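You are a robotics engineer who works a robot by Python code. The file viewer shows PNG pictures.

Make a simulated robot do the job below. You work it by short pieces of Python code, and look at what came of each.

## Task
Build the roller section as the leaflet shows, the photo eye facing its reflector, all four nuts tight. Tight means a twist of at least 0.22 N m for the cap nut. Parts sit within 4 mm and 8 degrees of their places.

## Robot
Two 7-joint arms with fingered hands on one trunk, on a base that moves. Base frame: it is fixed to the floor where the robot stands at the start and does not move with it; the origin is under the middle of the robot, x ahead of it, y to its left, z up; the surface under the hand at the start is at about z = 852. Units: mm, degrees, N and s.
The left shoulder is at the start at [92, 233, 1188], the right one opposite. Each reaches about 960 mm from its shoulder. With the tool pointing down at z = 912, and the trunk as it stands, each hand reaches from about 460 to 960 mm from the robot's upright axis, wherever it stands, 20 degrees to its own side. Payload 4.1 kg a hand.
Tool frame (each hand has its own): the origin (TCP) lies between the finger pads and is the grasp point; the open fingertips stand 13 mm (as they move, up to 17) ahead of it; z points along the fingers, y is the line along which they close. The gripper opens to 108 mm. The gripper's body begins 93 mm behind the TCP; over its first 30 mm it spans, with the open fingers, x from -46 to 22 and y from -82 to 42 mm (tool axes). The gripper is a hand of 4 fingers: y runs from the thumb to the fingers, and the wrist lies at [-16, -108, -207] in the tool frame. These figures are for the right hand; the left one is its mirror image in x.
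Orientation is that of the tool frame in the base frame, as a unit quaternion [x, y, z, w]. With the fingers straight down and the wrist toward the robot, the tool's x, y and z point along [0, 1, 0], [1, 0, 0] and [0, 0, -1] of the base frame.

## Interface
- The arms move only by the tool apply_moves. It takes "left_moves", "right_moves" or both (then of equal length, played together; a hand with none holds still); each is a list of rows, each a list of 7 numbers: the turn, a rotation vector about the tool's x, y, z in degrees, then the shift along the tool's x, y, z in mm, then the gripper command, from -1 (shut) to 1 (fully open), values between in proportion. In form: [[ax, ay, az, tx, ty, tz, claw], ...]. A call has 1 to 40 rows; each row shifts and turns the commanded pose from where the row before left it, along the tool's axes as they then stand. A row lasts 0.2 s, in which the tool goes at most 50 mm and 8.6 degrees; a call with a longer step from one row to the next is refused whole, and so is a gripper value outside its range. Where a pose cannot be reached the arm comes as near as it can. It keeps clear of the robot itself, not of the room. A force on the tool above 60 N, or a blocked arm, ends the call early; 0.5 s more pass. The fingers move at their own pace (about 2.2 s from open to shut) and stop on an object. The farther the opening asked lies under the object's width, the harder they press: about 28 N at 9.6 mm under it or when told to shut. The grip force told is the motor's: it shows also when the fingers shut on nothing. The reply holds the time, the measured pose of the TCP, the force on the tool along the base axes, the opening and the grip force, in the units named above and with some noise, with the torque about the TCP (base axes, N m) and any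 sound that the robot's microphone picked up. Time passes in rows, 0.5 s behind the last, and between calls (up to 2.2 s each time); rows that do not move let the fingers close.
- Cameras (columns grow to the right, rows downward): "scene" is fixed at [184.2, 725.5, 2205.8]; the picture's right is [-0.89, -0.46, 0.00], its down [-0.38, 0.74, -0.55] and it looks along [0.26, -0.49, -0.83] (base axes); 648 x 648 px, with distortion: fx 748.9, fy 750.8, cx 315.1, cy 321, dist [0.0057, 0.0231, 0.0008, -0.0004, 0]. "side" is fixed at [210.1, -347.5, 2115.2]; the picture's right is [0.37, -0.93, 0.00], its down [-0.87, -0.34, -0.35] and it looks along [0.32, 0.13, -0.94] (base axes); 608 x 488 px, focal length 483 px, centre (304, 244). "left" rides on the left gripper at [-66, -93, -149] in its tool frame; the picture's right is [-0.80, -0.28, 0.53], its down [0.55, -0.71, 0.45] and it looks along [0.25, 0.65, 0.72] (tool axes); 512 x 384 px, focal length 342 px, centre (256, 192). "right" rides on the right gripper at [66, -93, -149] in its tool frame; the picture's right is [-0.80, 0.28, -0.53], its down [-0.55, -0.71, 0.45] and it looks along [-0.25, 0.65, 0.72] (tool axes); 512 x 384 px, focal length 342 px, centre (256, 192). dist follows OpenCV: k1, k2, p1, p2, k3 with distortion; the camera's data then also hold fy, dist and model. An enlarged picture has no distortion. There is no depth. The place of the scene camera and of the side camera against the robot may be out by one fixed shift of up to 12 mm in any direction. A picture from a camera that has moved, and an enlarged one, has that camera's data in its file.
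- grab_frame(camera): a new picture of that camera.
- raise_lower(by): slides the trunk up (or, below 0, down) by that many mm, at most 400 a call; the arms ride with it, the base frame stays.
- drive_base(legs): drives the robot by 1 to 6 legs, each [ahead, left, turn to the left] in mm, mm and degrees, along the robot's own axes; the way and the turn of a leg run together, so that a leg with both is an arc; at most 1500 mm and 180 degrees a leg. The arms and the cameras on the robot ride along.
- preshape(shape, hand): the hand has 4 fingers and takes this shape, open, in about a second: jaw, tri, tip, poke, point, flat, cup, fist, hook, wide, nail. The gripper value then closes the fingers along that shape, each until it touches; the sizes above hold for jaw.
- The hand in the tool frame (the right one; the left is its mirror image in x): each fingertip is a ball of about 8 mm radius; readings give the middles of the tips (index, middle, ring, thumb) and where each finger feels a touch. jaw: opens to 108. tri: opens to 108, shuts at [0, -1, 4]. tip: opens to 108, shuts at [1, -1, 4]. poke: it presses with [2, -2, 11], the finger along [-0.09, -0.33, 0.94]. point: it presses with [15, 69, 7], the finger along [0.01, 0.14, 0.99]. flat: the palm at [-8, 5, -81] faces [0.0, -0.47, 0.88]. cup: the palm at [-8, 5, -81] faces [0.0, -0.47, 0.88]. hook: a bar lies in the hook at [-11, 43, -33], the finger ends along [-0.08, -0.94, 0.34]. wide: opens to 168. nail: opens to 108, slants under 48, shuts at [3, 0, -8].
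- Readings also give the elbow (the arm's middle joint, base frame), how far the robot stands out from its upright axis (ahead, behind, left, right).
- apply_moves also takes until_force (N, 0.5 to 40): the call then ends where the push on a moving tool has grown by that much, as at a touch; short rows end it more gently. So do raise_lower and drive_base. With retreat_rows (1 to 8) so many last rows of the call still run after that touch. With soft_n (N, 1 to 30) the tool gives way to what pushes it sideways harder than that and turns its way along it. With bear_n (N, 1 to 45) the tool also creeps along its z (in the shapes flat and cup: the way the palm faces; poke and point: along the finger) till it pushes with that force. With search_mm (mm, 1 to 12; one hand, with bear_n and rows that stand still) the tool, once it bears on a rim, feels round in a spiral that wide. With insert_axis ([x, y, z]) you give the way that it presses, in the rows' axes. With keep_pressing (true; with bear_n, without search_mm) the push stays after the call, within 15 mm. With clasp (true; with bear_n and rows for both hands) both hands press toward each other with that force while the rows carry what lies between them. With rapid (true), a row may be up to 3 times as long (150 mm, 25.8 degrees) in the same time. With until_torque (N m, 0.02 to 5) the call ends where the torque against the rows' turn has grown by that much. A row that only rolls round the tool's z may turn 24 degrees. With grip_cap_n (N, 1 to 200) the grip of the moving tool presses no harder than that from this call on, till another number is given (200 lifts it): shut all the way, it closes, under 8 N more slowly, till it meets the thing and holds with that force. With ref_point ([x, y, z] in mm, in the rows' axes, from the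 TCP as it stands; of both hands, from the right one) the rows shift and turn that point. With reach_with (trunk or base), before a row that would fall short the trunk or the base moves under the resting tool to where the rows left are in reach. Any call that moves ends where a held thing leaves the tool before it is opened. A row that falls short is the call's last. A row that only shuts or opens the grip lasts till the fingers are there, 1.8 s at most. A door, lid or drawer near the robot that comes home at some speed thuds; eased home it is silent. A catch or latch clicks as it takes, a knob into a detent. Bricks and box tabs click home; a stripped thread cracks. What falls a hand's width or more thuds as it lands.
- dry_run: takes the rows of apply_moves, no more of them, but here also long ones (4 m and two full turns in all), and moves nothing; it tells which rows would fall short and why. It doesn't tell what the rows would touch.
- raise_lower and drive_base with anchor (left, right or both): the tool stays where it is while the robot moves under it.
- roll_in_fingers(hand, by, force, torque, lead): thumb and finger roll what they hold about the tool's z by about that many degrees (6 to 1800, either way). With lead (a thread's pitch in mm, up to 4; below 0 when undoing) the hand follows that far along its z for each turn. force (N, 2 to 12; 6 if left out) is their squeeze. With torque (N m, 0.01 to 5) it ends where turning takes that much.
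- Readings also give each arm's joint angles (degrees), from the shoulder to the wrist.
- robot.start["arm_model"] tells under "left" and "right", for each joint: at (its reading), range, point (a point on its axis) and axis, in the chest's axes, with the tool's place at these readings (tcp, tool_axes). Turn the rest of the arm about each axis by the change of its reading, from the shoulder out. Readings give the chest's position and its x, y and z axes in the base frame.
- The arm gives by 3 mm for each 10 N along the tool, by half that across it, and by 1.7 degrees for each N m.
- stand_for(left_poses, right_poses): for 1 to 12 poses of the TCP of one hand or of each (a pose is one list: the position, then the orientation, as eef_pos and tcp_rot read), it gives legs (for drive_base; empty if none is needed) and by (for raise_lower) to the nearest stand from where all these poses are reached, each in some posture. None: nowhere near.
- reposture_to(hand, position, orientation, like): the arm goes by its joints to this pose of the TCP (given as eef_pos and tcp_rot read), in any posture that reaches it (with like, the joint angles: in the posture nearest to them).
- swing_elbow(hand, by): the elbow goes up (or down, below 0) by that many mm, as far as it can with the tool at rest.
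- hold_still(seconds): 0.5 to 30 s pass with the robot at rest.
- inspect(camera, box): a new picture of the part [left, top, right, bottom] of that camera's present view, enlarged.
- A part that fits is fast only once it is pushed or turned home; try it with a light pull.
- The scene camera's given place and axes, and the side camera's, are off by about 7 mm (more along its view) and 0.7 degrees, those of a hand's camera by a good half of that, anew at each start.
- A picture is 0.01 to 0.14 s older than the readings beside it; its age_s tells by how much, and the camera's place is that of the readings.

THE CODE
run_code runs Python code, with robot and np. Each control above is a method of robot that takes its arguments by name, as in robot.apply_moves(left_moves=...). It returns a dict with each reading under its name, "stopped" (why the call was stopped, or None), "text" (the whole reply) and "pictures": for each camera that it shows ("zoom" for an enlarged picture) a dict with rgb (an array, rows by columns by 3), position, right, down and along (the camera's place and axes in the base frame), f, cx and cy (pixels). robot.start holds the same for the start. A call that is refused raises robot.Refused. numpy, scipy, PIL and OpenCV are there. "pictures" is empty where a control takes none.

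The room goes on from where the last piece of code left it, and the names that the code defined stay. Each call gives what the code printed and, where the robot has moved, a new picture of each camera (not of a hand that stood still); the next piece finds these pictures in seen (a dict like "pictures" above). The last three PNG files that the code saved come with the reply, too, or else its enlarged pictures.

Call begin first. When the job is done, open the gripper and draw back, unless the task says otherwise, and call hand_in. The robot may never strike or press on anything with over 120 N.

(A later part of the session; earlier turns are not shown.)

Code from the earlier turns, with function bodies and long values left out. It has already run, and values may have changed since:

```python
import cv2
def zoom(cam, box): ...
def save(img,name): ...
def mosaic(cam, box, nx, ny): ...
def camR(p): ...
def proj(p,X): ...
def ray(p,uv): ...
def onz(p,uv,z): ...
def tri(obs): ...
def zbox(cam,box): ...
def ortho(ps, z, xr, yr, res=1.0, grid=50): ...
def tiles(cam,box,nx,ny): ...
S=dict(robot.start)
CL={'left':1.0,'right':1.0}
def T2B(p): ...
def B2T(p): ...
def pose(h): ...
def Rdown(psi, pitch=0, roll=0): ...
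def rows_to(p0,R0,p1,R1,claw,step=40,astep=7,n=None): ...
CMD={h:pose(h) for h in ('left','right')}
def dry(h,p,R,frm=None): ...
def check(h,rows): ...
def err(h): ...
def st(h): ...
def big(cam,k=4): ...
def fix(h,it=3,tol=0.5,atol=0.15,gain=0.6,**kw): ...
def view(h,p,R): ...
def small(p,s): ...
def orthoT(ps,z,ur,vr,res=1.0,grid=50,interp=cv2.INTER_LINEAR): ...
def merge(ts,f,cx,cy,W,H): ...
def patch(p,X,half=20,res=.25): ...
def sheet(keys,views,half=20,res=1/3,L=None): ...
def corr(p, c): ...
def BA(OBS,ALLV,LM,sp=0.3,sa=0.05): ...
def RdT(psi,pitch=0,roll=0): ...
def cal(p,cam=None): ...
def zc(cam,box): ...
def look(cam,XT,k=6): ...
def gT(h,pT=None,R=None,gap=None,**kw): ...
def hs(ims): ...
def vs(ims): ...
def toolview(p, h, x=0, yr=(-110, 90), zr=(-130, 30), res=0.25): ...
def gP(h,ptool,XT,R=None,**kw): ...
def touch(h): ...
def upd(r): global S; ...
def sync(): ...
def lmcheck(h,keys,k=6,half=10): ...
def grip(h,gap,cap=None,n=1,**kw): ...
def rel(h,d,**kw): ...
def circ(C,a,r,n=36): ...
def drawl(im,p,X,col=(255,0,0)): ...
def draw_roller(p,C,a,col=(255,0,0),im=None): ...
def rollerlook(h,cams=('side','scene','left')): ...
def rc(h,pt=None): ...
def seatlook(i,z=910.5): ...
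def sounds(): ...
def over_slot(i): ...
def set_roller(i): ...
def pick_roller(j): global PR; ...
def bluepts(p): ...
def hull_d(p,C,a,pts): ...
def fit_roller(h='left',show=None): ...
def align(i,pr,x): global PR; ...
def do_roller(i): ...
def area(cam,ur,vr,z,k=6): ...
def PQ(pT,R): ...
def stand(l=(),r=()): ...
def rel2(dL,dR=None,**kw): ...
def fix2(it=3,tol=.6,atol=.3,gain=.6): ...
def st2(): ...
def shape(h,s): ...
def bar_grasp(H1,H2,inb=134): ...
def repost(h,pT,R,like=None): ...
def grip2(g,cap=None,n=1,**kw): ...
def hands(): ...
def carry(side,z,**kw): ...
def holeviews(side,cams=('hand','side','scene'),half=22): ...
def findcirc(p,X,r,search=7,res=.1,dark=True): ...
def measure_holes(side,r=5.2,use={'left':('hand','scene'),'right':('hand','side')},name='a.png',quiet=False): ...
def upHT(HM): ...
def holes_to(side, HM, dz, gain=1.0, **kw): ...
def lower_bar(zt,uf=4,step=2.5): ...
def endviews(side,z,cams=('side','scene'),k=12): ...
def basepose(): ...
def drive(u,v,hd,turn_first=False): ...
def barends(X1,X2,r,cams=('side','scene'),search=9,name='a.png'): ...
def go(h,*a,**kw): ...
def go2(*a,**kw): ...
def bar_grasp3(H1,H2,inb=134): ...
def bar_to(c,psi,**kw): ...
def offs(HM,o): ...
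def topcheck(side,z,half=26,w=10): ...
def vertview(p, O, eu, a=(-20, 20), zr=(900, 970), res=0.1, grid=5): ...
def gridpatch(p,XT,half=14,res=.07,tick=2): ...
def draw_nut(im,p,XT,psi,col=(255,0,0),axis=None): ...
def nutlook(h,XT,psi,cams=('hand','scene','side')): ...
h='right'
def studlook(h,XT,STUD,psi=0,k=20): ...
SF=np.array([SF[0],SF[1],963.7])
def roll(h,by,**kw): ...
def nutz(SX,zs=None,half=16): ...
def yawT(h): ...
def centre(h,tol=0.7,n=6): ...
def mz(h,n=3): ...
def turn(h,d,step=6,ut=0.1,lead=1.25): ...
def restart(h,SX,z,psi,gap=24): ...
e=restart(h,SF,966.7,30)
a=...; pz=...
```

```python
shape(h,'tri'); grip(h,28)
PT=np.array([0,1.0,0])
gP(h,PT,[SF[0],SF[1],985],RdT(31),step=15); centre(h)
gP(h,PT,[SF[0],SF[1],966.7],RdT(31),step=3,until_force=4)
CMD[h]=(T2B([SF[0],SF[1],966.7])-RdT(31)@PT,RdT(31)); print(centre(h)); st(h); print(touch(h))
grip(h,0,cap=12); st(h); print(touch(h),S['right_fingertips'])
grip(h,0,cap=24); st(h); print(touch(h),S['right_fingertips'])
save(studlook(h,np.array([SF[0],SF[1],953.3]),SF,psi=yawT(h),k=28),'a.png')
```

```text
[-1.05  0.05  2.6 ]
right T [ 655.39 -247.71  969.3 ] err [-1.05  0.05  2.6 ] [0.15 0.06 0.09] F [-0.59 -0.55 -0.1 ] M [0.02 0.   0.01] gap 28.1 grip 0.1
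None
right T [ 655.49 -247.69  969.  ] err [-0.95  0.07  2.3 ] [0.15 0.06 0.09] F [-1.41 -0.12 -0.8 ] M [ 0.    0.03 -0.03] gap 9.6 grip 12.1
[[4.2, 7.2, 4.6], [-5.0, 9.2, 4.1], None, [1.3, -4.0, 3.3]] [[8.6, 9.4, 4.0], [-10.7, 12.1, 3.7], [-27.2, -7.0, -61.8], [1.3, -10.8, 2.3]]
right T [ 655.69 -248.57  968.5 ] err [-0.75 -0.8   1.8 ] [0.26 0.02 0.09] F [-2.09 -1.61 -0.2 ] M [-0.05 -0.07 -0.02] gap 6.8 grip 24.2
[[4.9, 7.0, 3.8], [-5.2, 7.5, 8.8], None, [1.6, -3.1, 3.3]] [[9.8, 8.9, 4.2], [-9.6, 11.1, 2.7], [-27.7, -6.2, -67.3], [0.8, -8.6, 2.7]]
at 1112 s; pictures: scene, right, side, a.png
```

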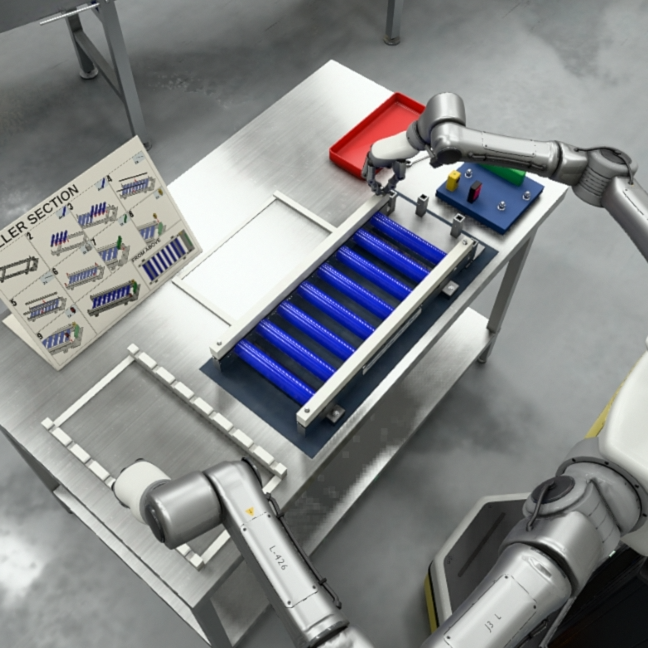

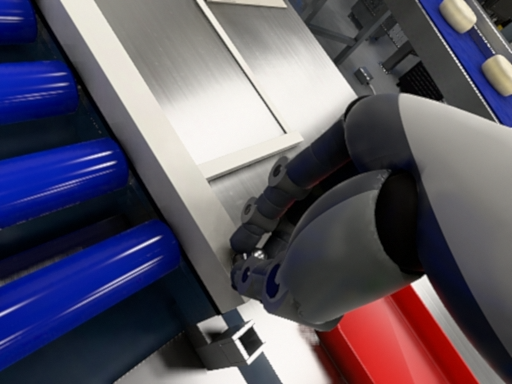

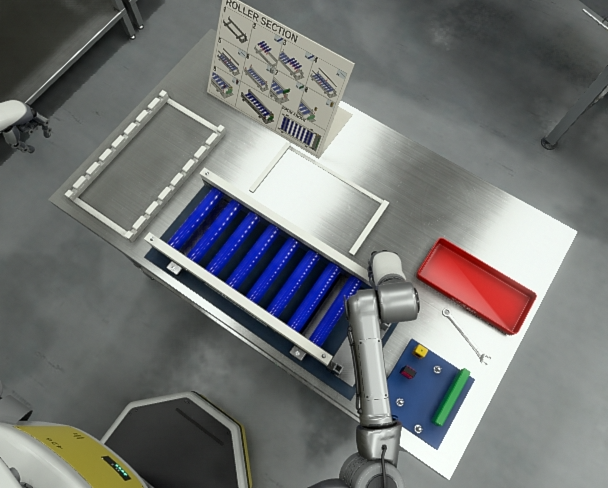

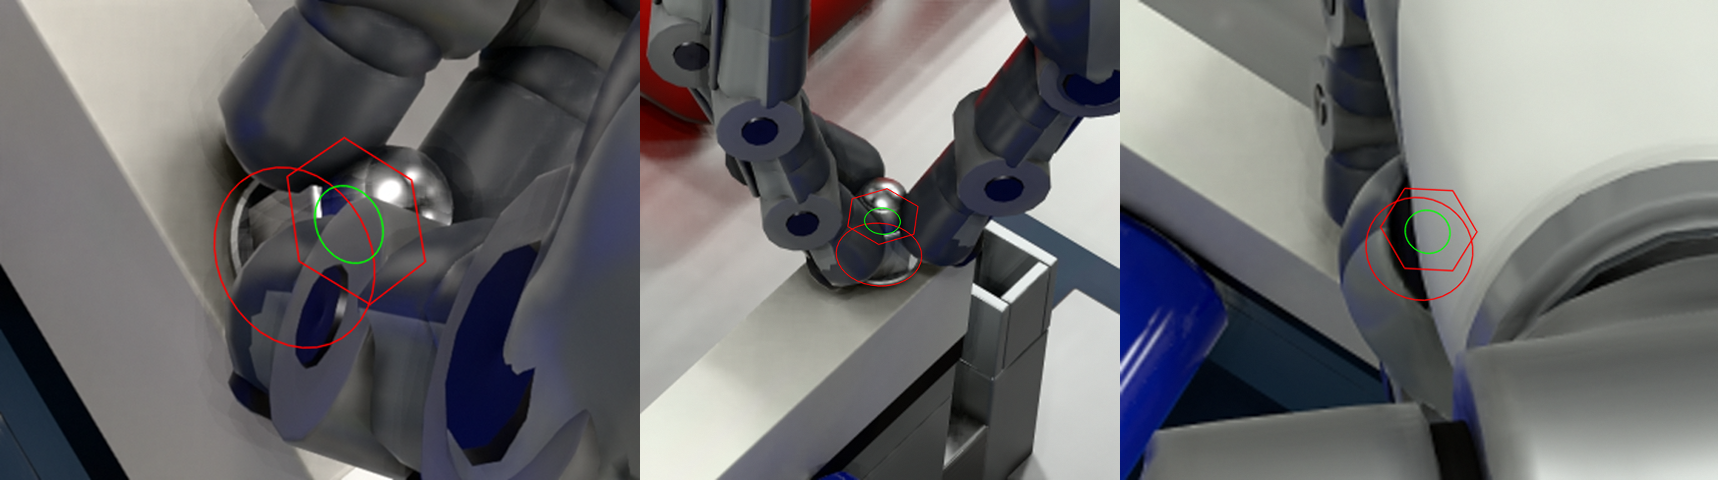

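```python
grip(h,22); sync()
def lower_to(h,z,tol=0.4):
    for k in range(6):
        dz=z-B2T(pose(h)[0])[2]
        if dz>-tol: break
        sync(); rel(h,[0,0,max(dz*0.7,-2)],still=1)
    sync()
lower_to(h,966.6); st(h); print(touch(h))
def tighten(h,SX,target=0.29,nmax=14,d=4,fmax=9):
    p0=B2T(pose(h)[0]); log=[]
    for k in range(nmax):
        p,R=pose(h); rp=R.T@(T2B([SX[0],SX[1],B2T(p)[2]])-p)
        r=upd(robot.apply_moves(**{h+'_moves':[[0,0,d/2,0,0,0,CL[h]]]*2},until_torque=0.2,ref_point=[float(x) for x in rp])); sync()
        m,f=mz(h,2); p=B2T(pose(h)[0])
        # torque about the stud axis
        ms=m[2]+((p[0]-SX[0])*f[1]-(p[1]-SX[1])*f[0])/1000
        log.append(ms)
        print('yaw %.1f'%yawT(h),'M %.3f'%ms,m,f,p.round(1),S[h+'_finger_gap'],S[h+'_grip_force'],touch(h),r['stopped'],sounds())
        if ms>target or r['stopped'] or np.linalg.norm(f)>fmax or np.linalg.norm(p-p0)>3.5 or touch(h) is None: break
    return log
grip(h,0,cap=12); grip(h,0,cap=24); st(h); print(touch(h),S['right_fingertips'])
log=tighten(h,SF)
save(studlook(h,np.array([SF[0],SF[1],953.3]),SF,psi=yawT(h),k=28),'a.png')
```

```text
right T [ 655.46 -248.    966.3 ] err [0. 0. 0.] [0. 0. 0.] F [-0.51 -0.01 -0.2 ] M [ 0.   -0.01 -0.01] gap 21.7 grip 0.0
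None
right T [ 655.69 -247.65  965.9 ] err [ 0.23  0.36 -0.4 ] [ 0.21 -0.09 -0.  ] F [ 2.24  0.51 -0.6 ] M [ 0.03 -0.07  0.02] gap 6.1 grip 16.6
[[5.0, 6.2, 5.1], [-4.7, 10.1, 9.5], None, [1.3, -3.9, 1.5]] [[8.9, 9.0, 3.8], [-9.5, 11.6, 5.3], [-26.7, -6.4, -69.6], [1.6, -8.6, 1.8]]
yaw 27.1 M 0.042 [-0.05 -0.1   0.04] [-0.8 -1.4 -0.3] [ 654.4 -249.3  967. ] 3.9 23.7 [[5.6, 6.7, 4.8], [-7.1, 4.7, 5.9], None, [1.5, -2.2, 1.5]] None []
yaw 23.4 M 0.108 [-0.02 -0.07  0.1 ] [-0.  -3.  -0.2] [ 654.5 -249.2  967.2] 3.5 24.1 [[7.6, 6.1, 3.8], [-6.5, 5.5, 7.2], None, [1.2, -2.7, 2.0]] None []
yaw 19.3 M 0.169 [-0.05 -0.05  0.16] [-2.9 -3.1 -0.2] [ 654.8 -246.7  966.2] 3.9 24.1 [[5.5, 5.6, 3.6], [-6.3, 6.0, 7.1], None, [2.0, -2.5, 2.1]] None []
yaw 15.1 M 0.108 [-0.06 -0.04  0.11] [-3.7 -3.9  0.1] [ 655.9 -249.2  966.6] 3.6 23.7 [[7.8, 5.6, 3.0], [-6.6, 5.9, 7.1], None, [2.3, -4.4, 2.7]] None []
yaw 11.1 M 0.153 [-0.07 -0.02  0.15] [-4.8 -2.5  0. ] [ 655.5 -247.5  967.1] 4.2 24.6 [[5.9, 5.3, 3.2], [-7.0, 5.8, 6.3], None, [-0.3, -4.1, 2.3]] None []
yaw 7.4 M 0.104 [-0.03 -0.06  0.1 ] [-4.3 -1.6 -0.1] [ 655.3 -247.   967.1] 4.4 23.9 [[6.5, 5.0, 3.0], [-6.6, 6.6, 6.7], None, [0.6, -4.1, 1.6]] None []
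yaw 2.9 M -0.013 [ 0.   -0.06 -0.03] [-3.6  1.3  0.1] [ 653.6 -242.7  967.3] 5.2 23.8 [None, [-6.2, 8.9, 5.3], None, [0.5, -2.0, 2.9]] None []
at 1129 s; pictures: scene, right, side, a.png
```

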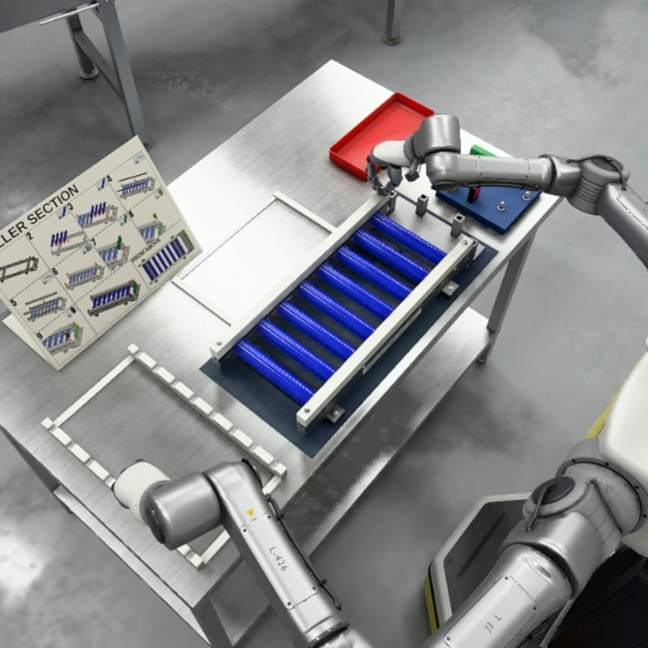

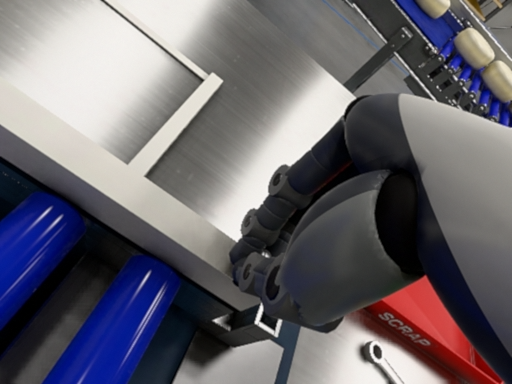

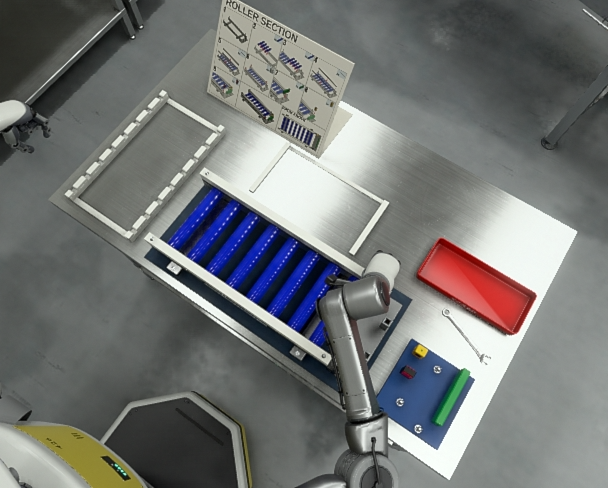

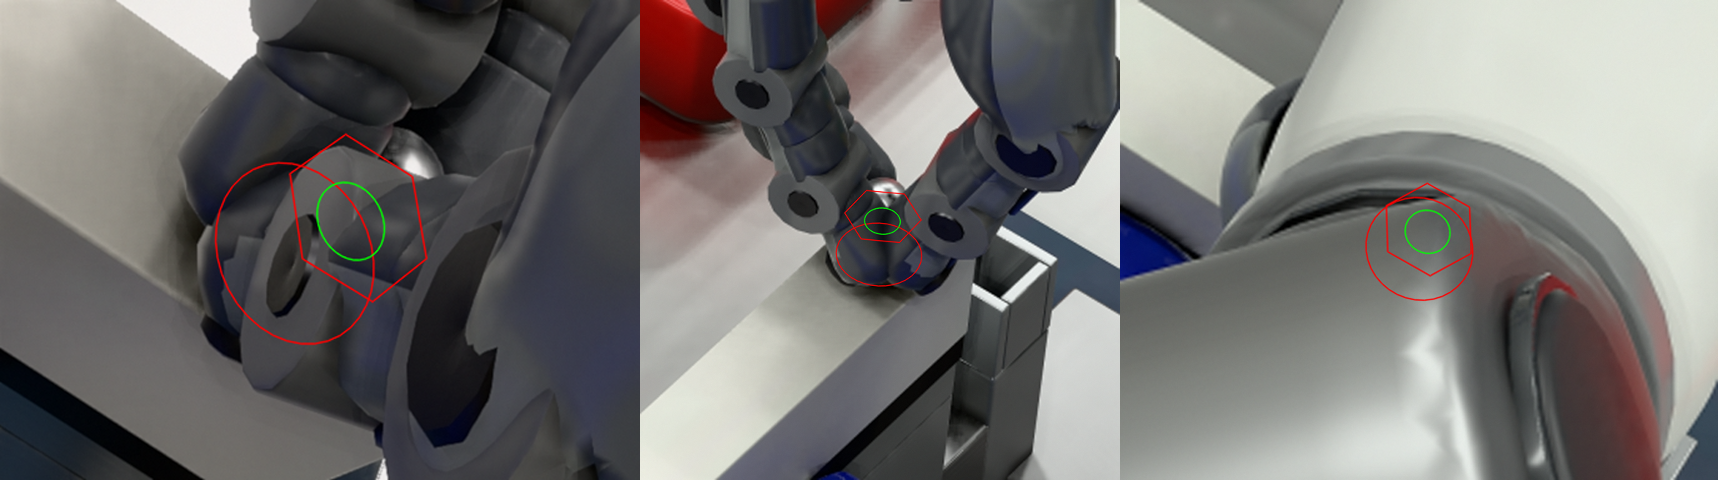

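```python
grip(h,34); sync()
rel(h,[0,0,30],step=8)
gT(h,[SF[0],SF[1],1000],RdT(31))
shape(h,'tip'); grip(h,24)
save(nutz(SF),'b.png')
gT(h,[SF[0],SF[1],980],RdT(31),step=10); centre(h)
gT(h,[SF[0],SF[1],967.0],RdT(31),step=3,until_force=4); CMD[h]=(T2B([SF[0],SF[1],967.0]),RdT(31))
print(centre(h)); st(h)
```

```text
[-0.05  0.37  0.2 ]
right T [ 657.25 -246.88  967.2 ] err [-0.05  0.37  0.2 ] [-0.29  0.5   0.51] F [0.23 0.77 0.3 ] M [ 0.01 -0.02  0.01] gap 24.1 grip 0.1
at 1145 s; pictures: scene, right, side, b.png
```

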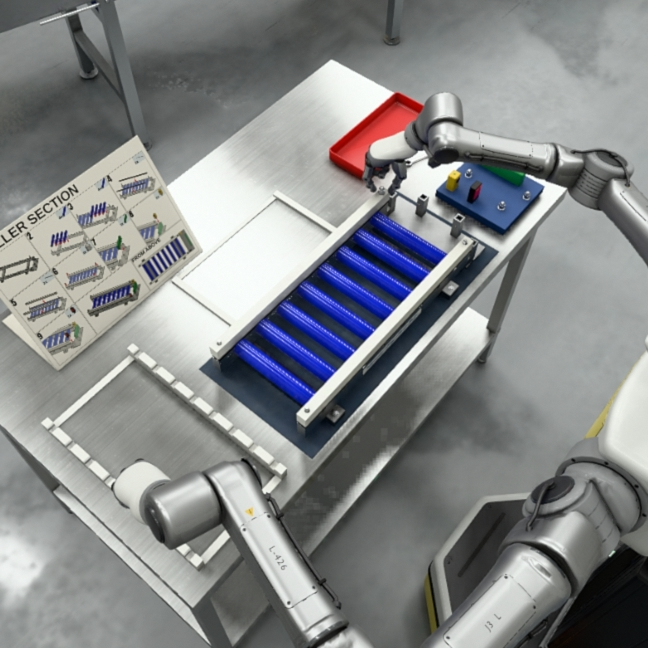

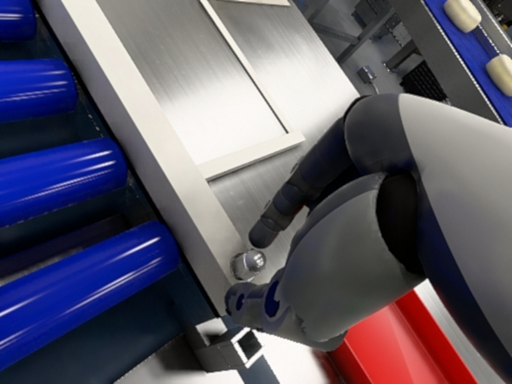

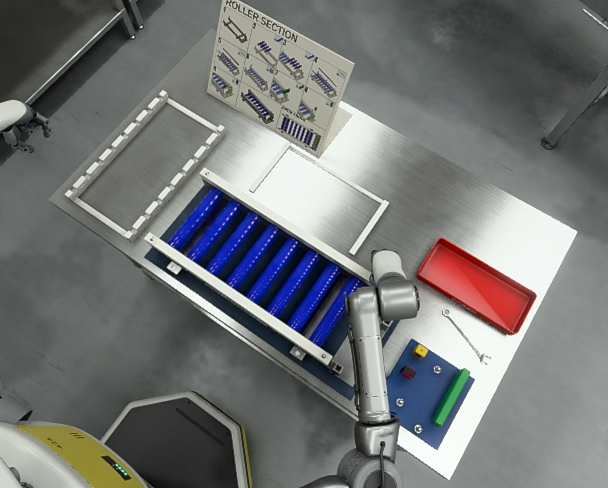

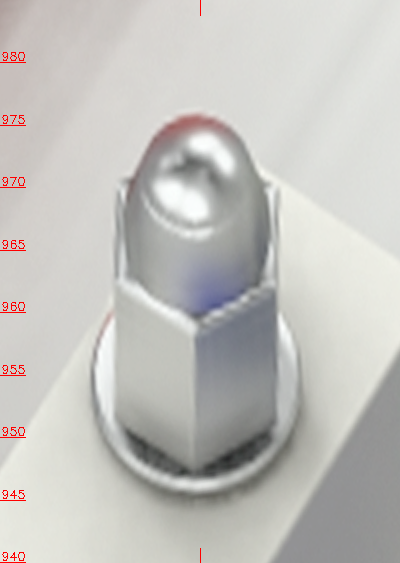

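```python
grip(h,24,cap=200)
r=roll(h,60,lead=1.25,torque=0.28)
print(r['text'][-600:])
print(yawT(h),S['right_joint angles'],sounds())
save(studlook(h,np.array([SF[0],SF[1],953.3]),SF,psi=31,k=28),'a.png'); save(nutz(SF),'b.png')
```

```text
{'stopped': None, 'time': 1153.8, 'fingers rolled': 60.0, 'strokes': 1}
right T [ 659.46 -242.17  966.4 ] err [0. 0. 0.] [0. 0. 0.] F [ 1.41 -0.81  0.9 ] M [-0.02 -0.   -0.01] gap 13.9 grip 0.1
[[0.2, 6.6, 3.7], None, None, None] [[2.4, 11.8, 4.1], [-8.2, -1.8, -62.7], [-27.1, -3.8, -71.2], [0.1, -14.5, 2.5]]
 -0.01]
right_finger_gap: 13.9
right_grip_force: 0.1
right_shape: tip
right_fingertips: [[2.4, 11.8, 4.1], [-8.2, -1.8, -62.7], [-27.1, -3.8, -71.2], [0.1, -14.5, 2.5]]
right_touch: [[0.2, 6.6, 3.7], -, -, -]
right_joint angles: [58.7, 37.1, -40.2, 86.8, 29.8, -97.2, 68.9]
right_elbow: [195.9, -435.4, 1048.9]
trunk travel left (down, up): [-673.0, 267.0]
robot x, y, heading: [-117.7, 39.8, -12.8]
stands out: [831.0, 289.0, 680.0, 476.0]
chest position: [-115.1, 39.3, 1166.4]
chest axes: [[0.975, -0.2221, -0.0041], [0.2221, 0.975, -0.0013], [0.0043, 0.0004, 1.0]]
fingers rolled: 60.0
strokes: 1
-28.723288469542354 [58.7, 37.1, -40.2, 86.8, 29.8, -97.2, 68.9] []
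at 1154 s; pictures: scene, right, side, a.png, b.png
```

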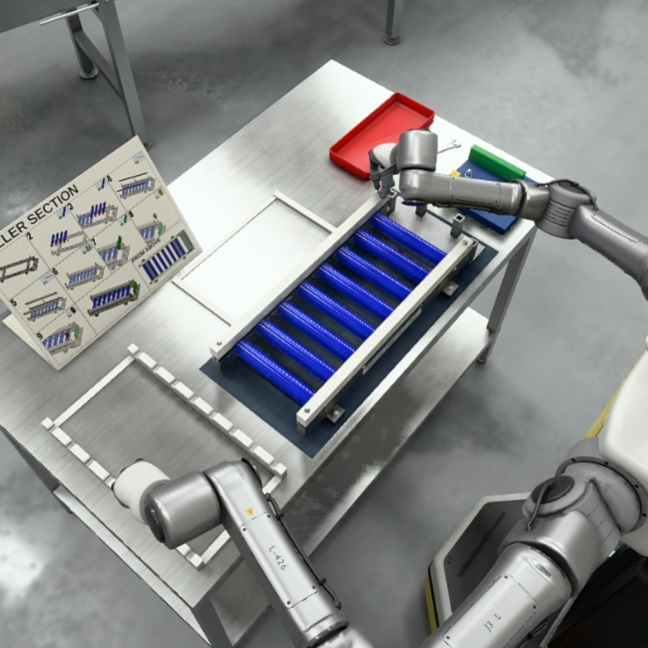

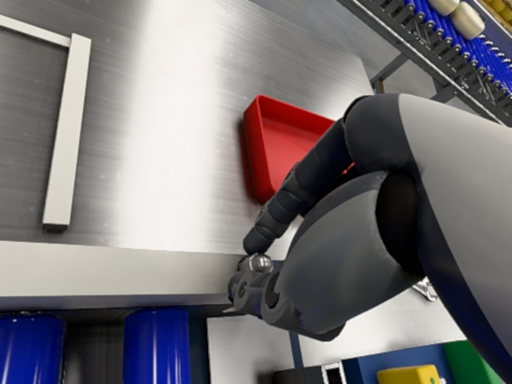

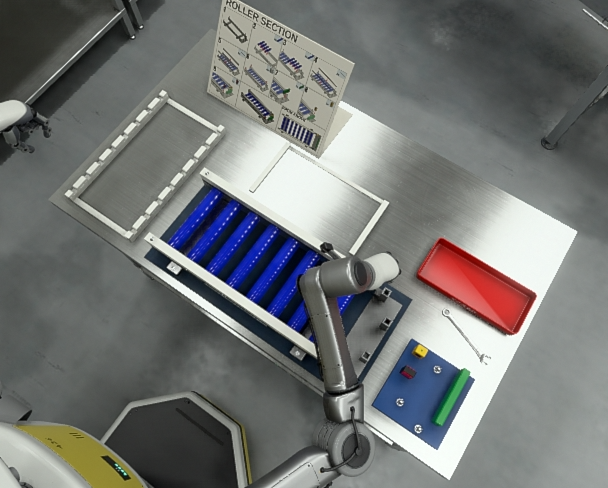

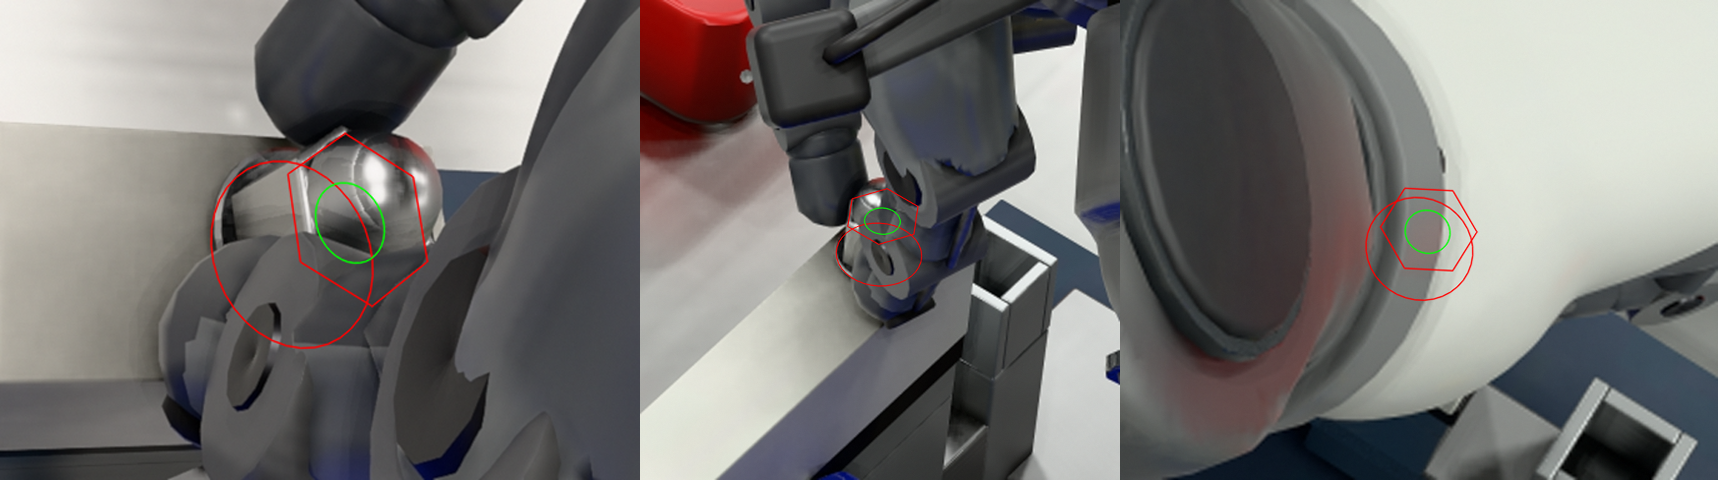

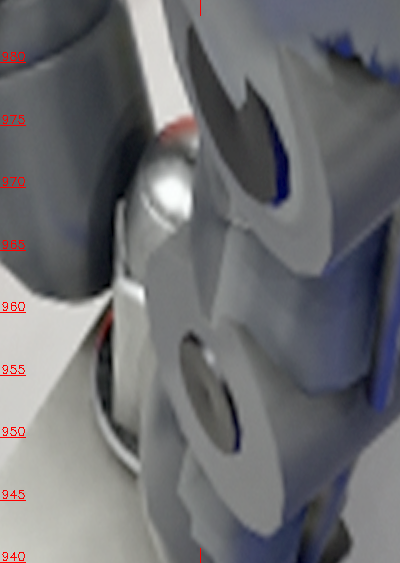

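```python
grip(h,34); sync()
rel(h,[0,0,40],step=8)
gT(h,[SF[0],SF[1],1080],RdT(10),step=25)
print(S['right_joint angles'],B2T(S['right_elbow']))
repost(h,[560,-620,1100],RdT(0),like=[60,65,-40,95,75,-75,30])
p1=area('scene',(690,780),(-600,-420),852,5) if False else None
ps=look('scene',[725,-510,855],7); pd=look('side',[725,-510,855],6)
save(hs([ps['rgb'],cv2.resize(pd['rgb'],None,fx=648/488,fy=648/488)]),'a.png')
save(hs([orthoT(ps,855,(660,790),(-620,-410),.25),orthoT(pd,855,(660,790),(-620,-410),.25)]),'b.png')
save(zc('scene',[0,230,140,370])['rgb'],'c.png')
```

```text
[64.9, 45.2, -30.9, 88.5, 53.5, -88.6, 30.3] [ 288.31 -418.11 1109.7 ]
None [56.8, 81.9, -34.5, 74.8, 83.8, -71.7, 5.7] [ 126.83 -572.94 1202.3 ]
right T [ 560.41 -619.18 1100.6 ] err [0.41 0.82 0.6 ] [0.   0.   0.11] F [-0.2  -0.46  0.6 ] M [-0.02 -0.   -0.02] gap 36.0 grip 0.1
at 1160 s; pictures: scene, right, side, a.png, b.png, c.png
```

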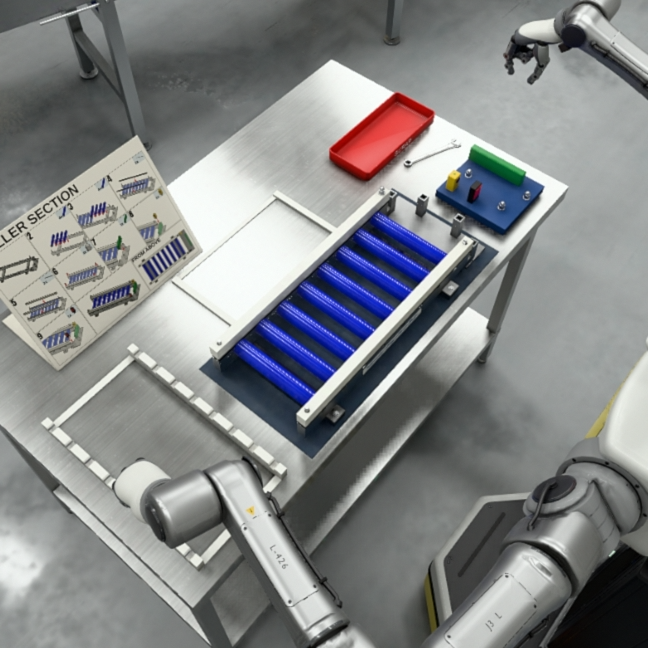

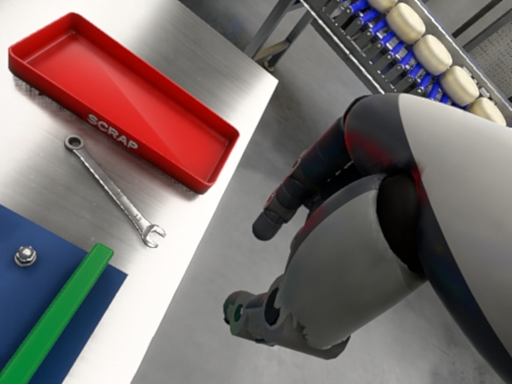

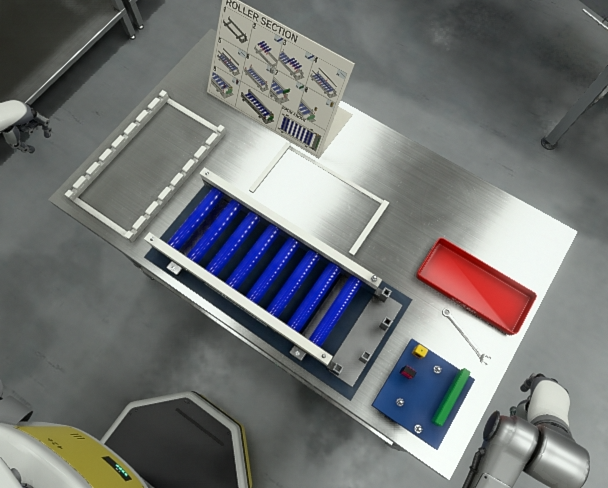

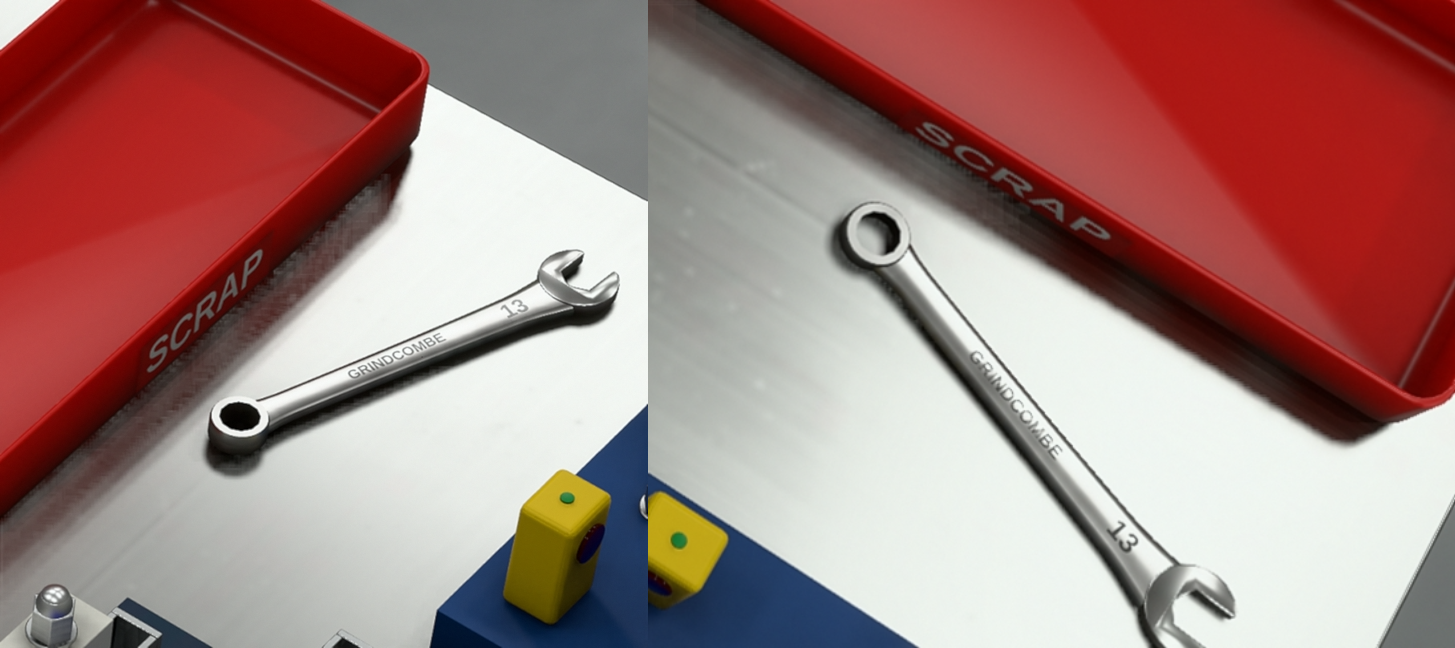

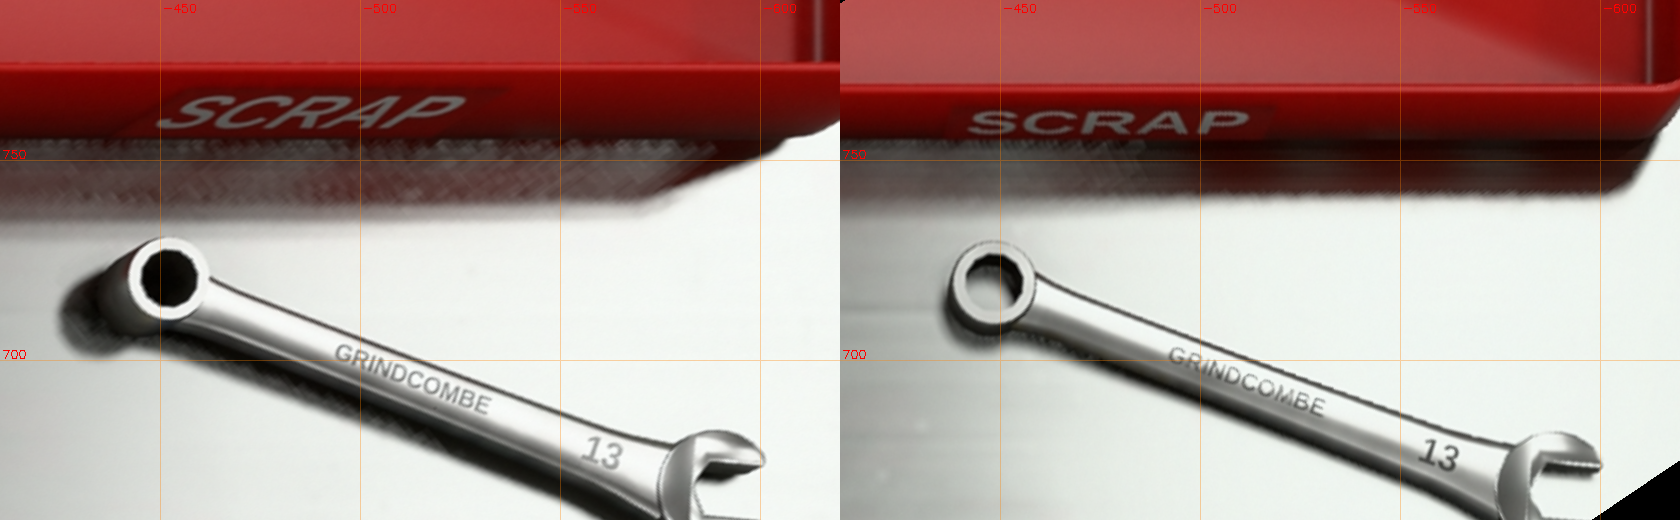

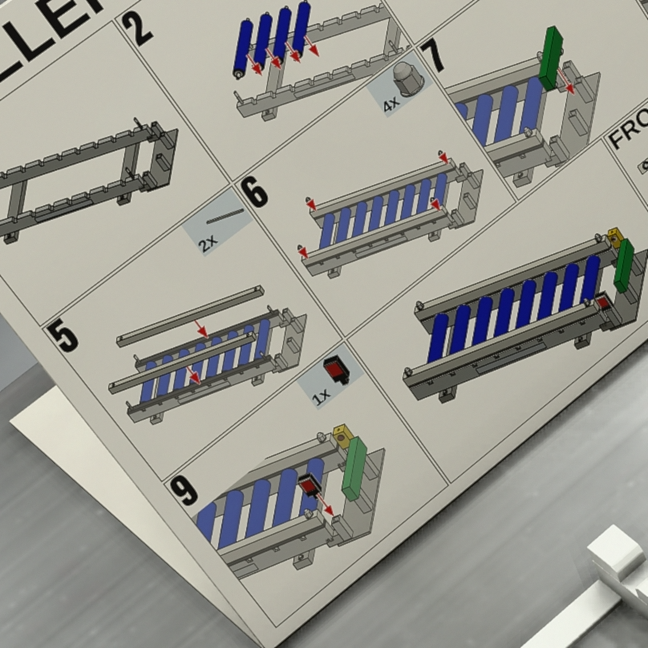

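```python
shape(h,'nail'); grip(h,22)
PNL=np.array([2.0,0,0])
gP(h,PNL,[SF[0],SF[1],1040],RdT(31),step=35)
gP(h,PNL,[SF[0],SF[1],985],RdT(31),step=15); centre(h); st(h); print(S['right_fingertips'],S['right_joint angles'])
ps=look('scene',[SF[0],SF[1],978],18)
ph=look('right',[SF[0],SF[1],985],3)
save(hs([ps['rgb'],cv2.resize(ph['rgb'],None,fx=648/384,fy=648/384)]),'a.png')
save(toolview(ps,h,x=2,yr=(-50,50),zr=(-40,40),res=.12),'b.png')
```

```text
right T [ 658.43 -248.45  985.1 ] err [0.1  0.51 0.1 ] [ 0.06 -0.15 -0.16] F [ 0.67  0.67 -0.1 ] M [0.02 0.   0.01] gap 23.4 grip 0.1
[[1.8, 19.0, -8.0], [-9.2, -4.1, -51.1], [-27.0, -7.5, -59.5], [0.5, -19.7, -9.1]] [63.5, 53.2, -46.2, 86.1, 72.1, -66.4, 10.7]
at 1172 s; pictures: scene, right, side, a.png, b.png
```

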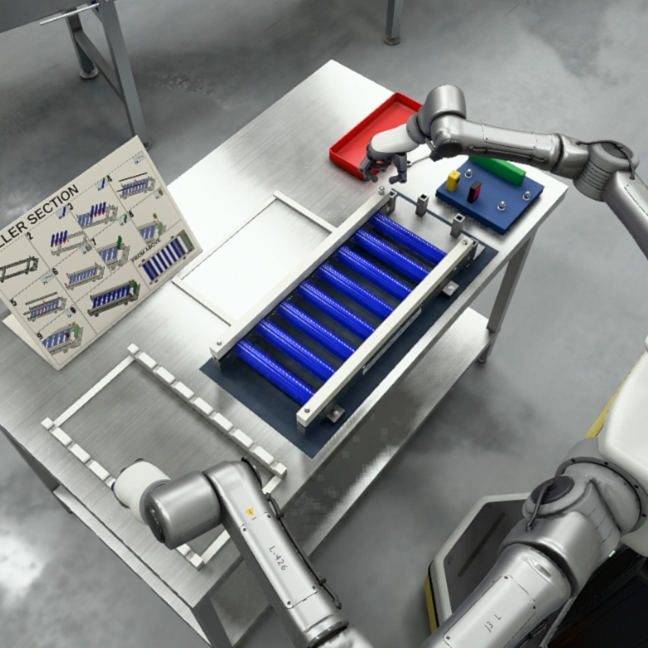

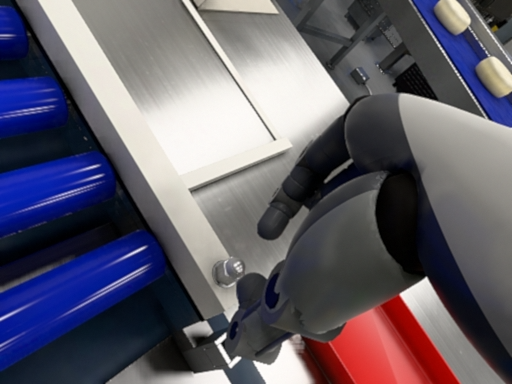

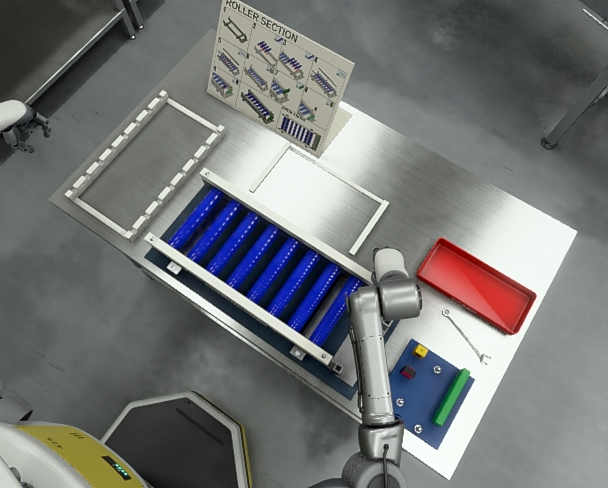

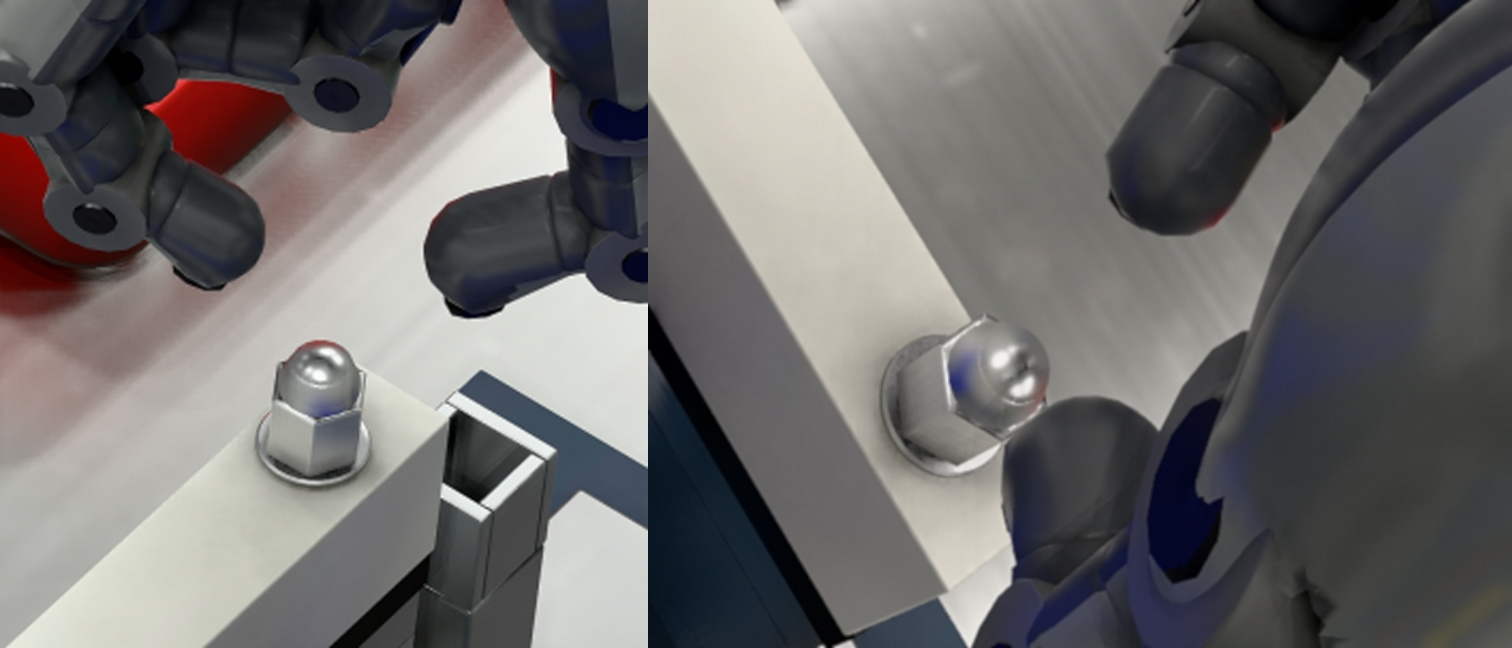

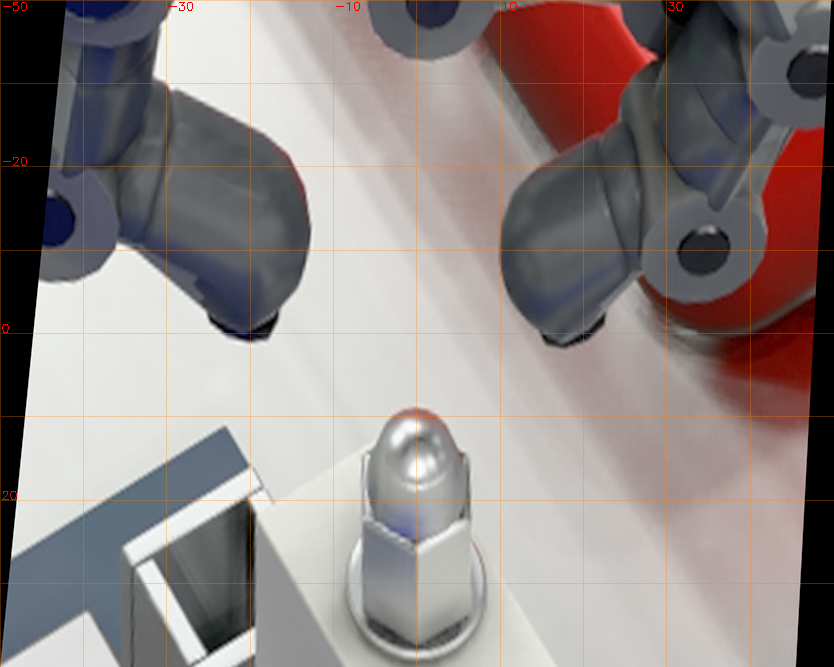

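```python
PNL=np.array([2.3,-0.2,0])
gP(h,PNL,[SF[0],SF[1],954.6],RdT(33),step=3,until_force=3)
CMD[h]=(T2B([SF[0],SF[1],954.6])-RdT(33)@PNL,RdT(33)); print(centre(h)); st(h); print(touch(h))
grip(h,0,cap=12); st(h); print(touch(h),S['right_fingertips'])
grip(h,0,cap=200,n=3); st(h); print(touch(h),S['right_fingertips'])
def tighten(h,SX,target=0.29,nmax=14,d=4,fmax=7,dmax=2.5,nm=2):
    p0=B2T(pose(h)[0]); log=[]
    for k in range(nmax):
        p,R=pose(h); rp=R.T@(T2B([SX[0],SX[1],B2T(p)[2]])-p)
        r=upd(robot.apply_moves(**{h+'_moves':[[0,0,d/2,0,0,0,CL[h]]]*2},until_torque=0.3,ref_point=[float(x) for x in rp])); sync()
        m0=S[h+'_ft_torque'][2]
        m,f=mz(h,nm); p=B2T(pose(h)[0])
        ms=m[2]+((p[0]-SX[0])*f[1]-(p[1]-SX[1])*f[0])/1000
        log.append(ms); ft=S[h+'_fingertips']
        print('yaw %.1f'%yawT(h),'M %.3f (%.2f)'%(ms,m0),f,p.round(1),S[h+'_finger_gap'],S[h+'_grip_force'],touch(h),ft[0],ft[3],r['stopped'],sounds())
        if ms>target or r['stopped'] or np.linalg.norm(f)>fmax or np.linalg.norm(p-p0)>dmax or touch(h) is None: break
    return log
log=tighten(h,SF,nmax=9)
save(studlook(h,np.array([SF[0],SF[1],953.3]),SF,psi=31,k=28),'a.png')
```

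```text
[ 0.94  0.18 -0.3 ]
right T [ 659.66 -248.89  954.3 ] err [ 0.94  0.18 -0.3 ] [ 0.15  0.06 -0.19] F [ 0.31 -0.03 -0.2 ] M [0.03 0.05 0.02] gap 23.4 grip 0.0
None
right T [ 659.58 -249.42  954.1 ] err [ 0.86 -0.35 -0.5 ] [ 0.15  0.06 -0.19] F [-1.7  -1.52 -0.6 ] M [ 0.03 -0.01 -0.05] gap 8.9 grip 12.4
[[2.7, 6.9, -7.8], None, None, [1.1, -5.8, -8.1]] [[2.6, 12.0, -7.7], [-9.2, -4.3, -57.7], [-26.8, -6.8, -64.7], [2.6, -12.8, -8.8]]
right T [ 659.77 -249.38  954.  ] err [ 1.05 -0.31 -0.6 ] [ 0.09  0.21 -0.19] F [-0.64 -1.68  0.  ] M [-0.04  0.03 -0.06] gap 8.1 grip 27.6
[[1.1, 7.1, -7.3], None, None, [-0.2, -6.1, -6.0]] [[3.1, 11.1, -8.0], [-9.0, -2.7, -62.7], [-28.2, -4.3, -71.2], [2.6, -12.8, -8.8]]
yaw 29.1 M 0.055 (0.02) [-1.8 -1.2 -0. ] [ 658.6 -249.5  953.9] 8.0 28.1 [[1.5, 6.0, -6.5], None, None, [0.7, -5.4, -6.6]] [3.1, 11.1, -8.0] [2.6, -12.8, -8.8] None []
yaw 25.5 M 0.107 (0.11) [-0.4 -2.  -0. ] [ 658.5 -249.3  954. ] 7.9 27.6 [[1.2, 6.3, -5.7], None, None, [1.8, -7.3, -7.4]] [3.1, 11.1, -8.0] [2.6, -12.8, -8.8] None []
yaw 21.3 M 0.177 (0.18) [ 0.6  1.2 -0. ] [ 658.2 -249.4  954.1] 7.7 28.2 [[0.3, 6.9, -5.1], None, None, [1.9, -7.0, -7.7]] [3.1, 11.1, -8.0] [2.6, -12.8, -8.8] None []
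yaw 17.5 M 0.189 (0.22) [1.5 0.6 0.1] [ 658.1 -249.9  954.1] 7.6 28.0 [[1.6, 7.6, -4.6], None, None, [2.7, -6.6, -8.4]] [3.1, 11.1, -8.0] [2.6, -12.8, -8.8] None []
yaw 13.8 M 0.209 (0.21) [1.9 0.6 2.1] [ 657.9 -249.1  954.5] 7.6 28.1 [[1.1, 7.4, -6.4], None, None, [2.5, -7.0, -6.6]] [3.1, 11.1, -8.0] [2.6, -12.8, -8.8] None []
yaw 9.8 M 0.225 (0.21) [2.2 0.6 2.3] [ 657.8 -249.2  954.5] 7.6 27.9 [[2.7, 7.3, -5.8], None, None, [2.1, -6.7, -7.2]] [3.1, 11.1, -8.0] [2.6, -12.8, -8.8] None []
yaw 5.5 M 0.218 (0.20) [0.9 3.1 0.1] [ 657.8 -249.5  954.5] 7.6 28.0 [[0.9, 6.9, -6.8], None, None, [3.1, -6.7, -6.7]] [3.1, 11.1, -8.0] [2.6, -12.8, -8.8] None []
yaw 1.8 M 0.250 (0.23) [ 2.   1.2 -0.2] [ 657.5 -249.6  954.5] 7.7 28.3 [[2.0, 6.9, -6.8], None, None, [4.5, -6.8, -7.1]] [3.1, 11.1, -8.0] [2.6, -12.8, -8.8] None []
yaw -2.5 M 0.260 (0.24) [3.8 0.5 0.4] [ 658.7 -249.6  955.4] 7.4 28.2 [[2.0, 6.9, -6.5], None, None, [4.3, -7.2, -6.7]] [3.1, 11.1, -8.0] [2.6, -12.8, -8.8] None []
at 1198 s; pictures: scene, right, side, a.png
```

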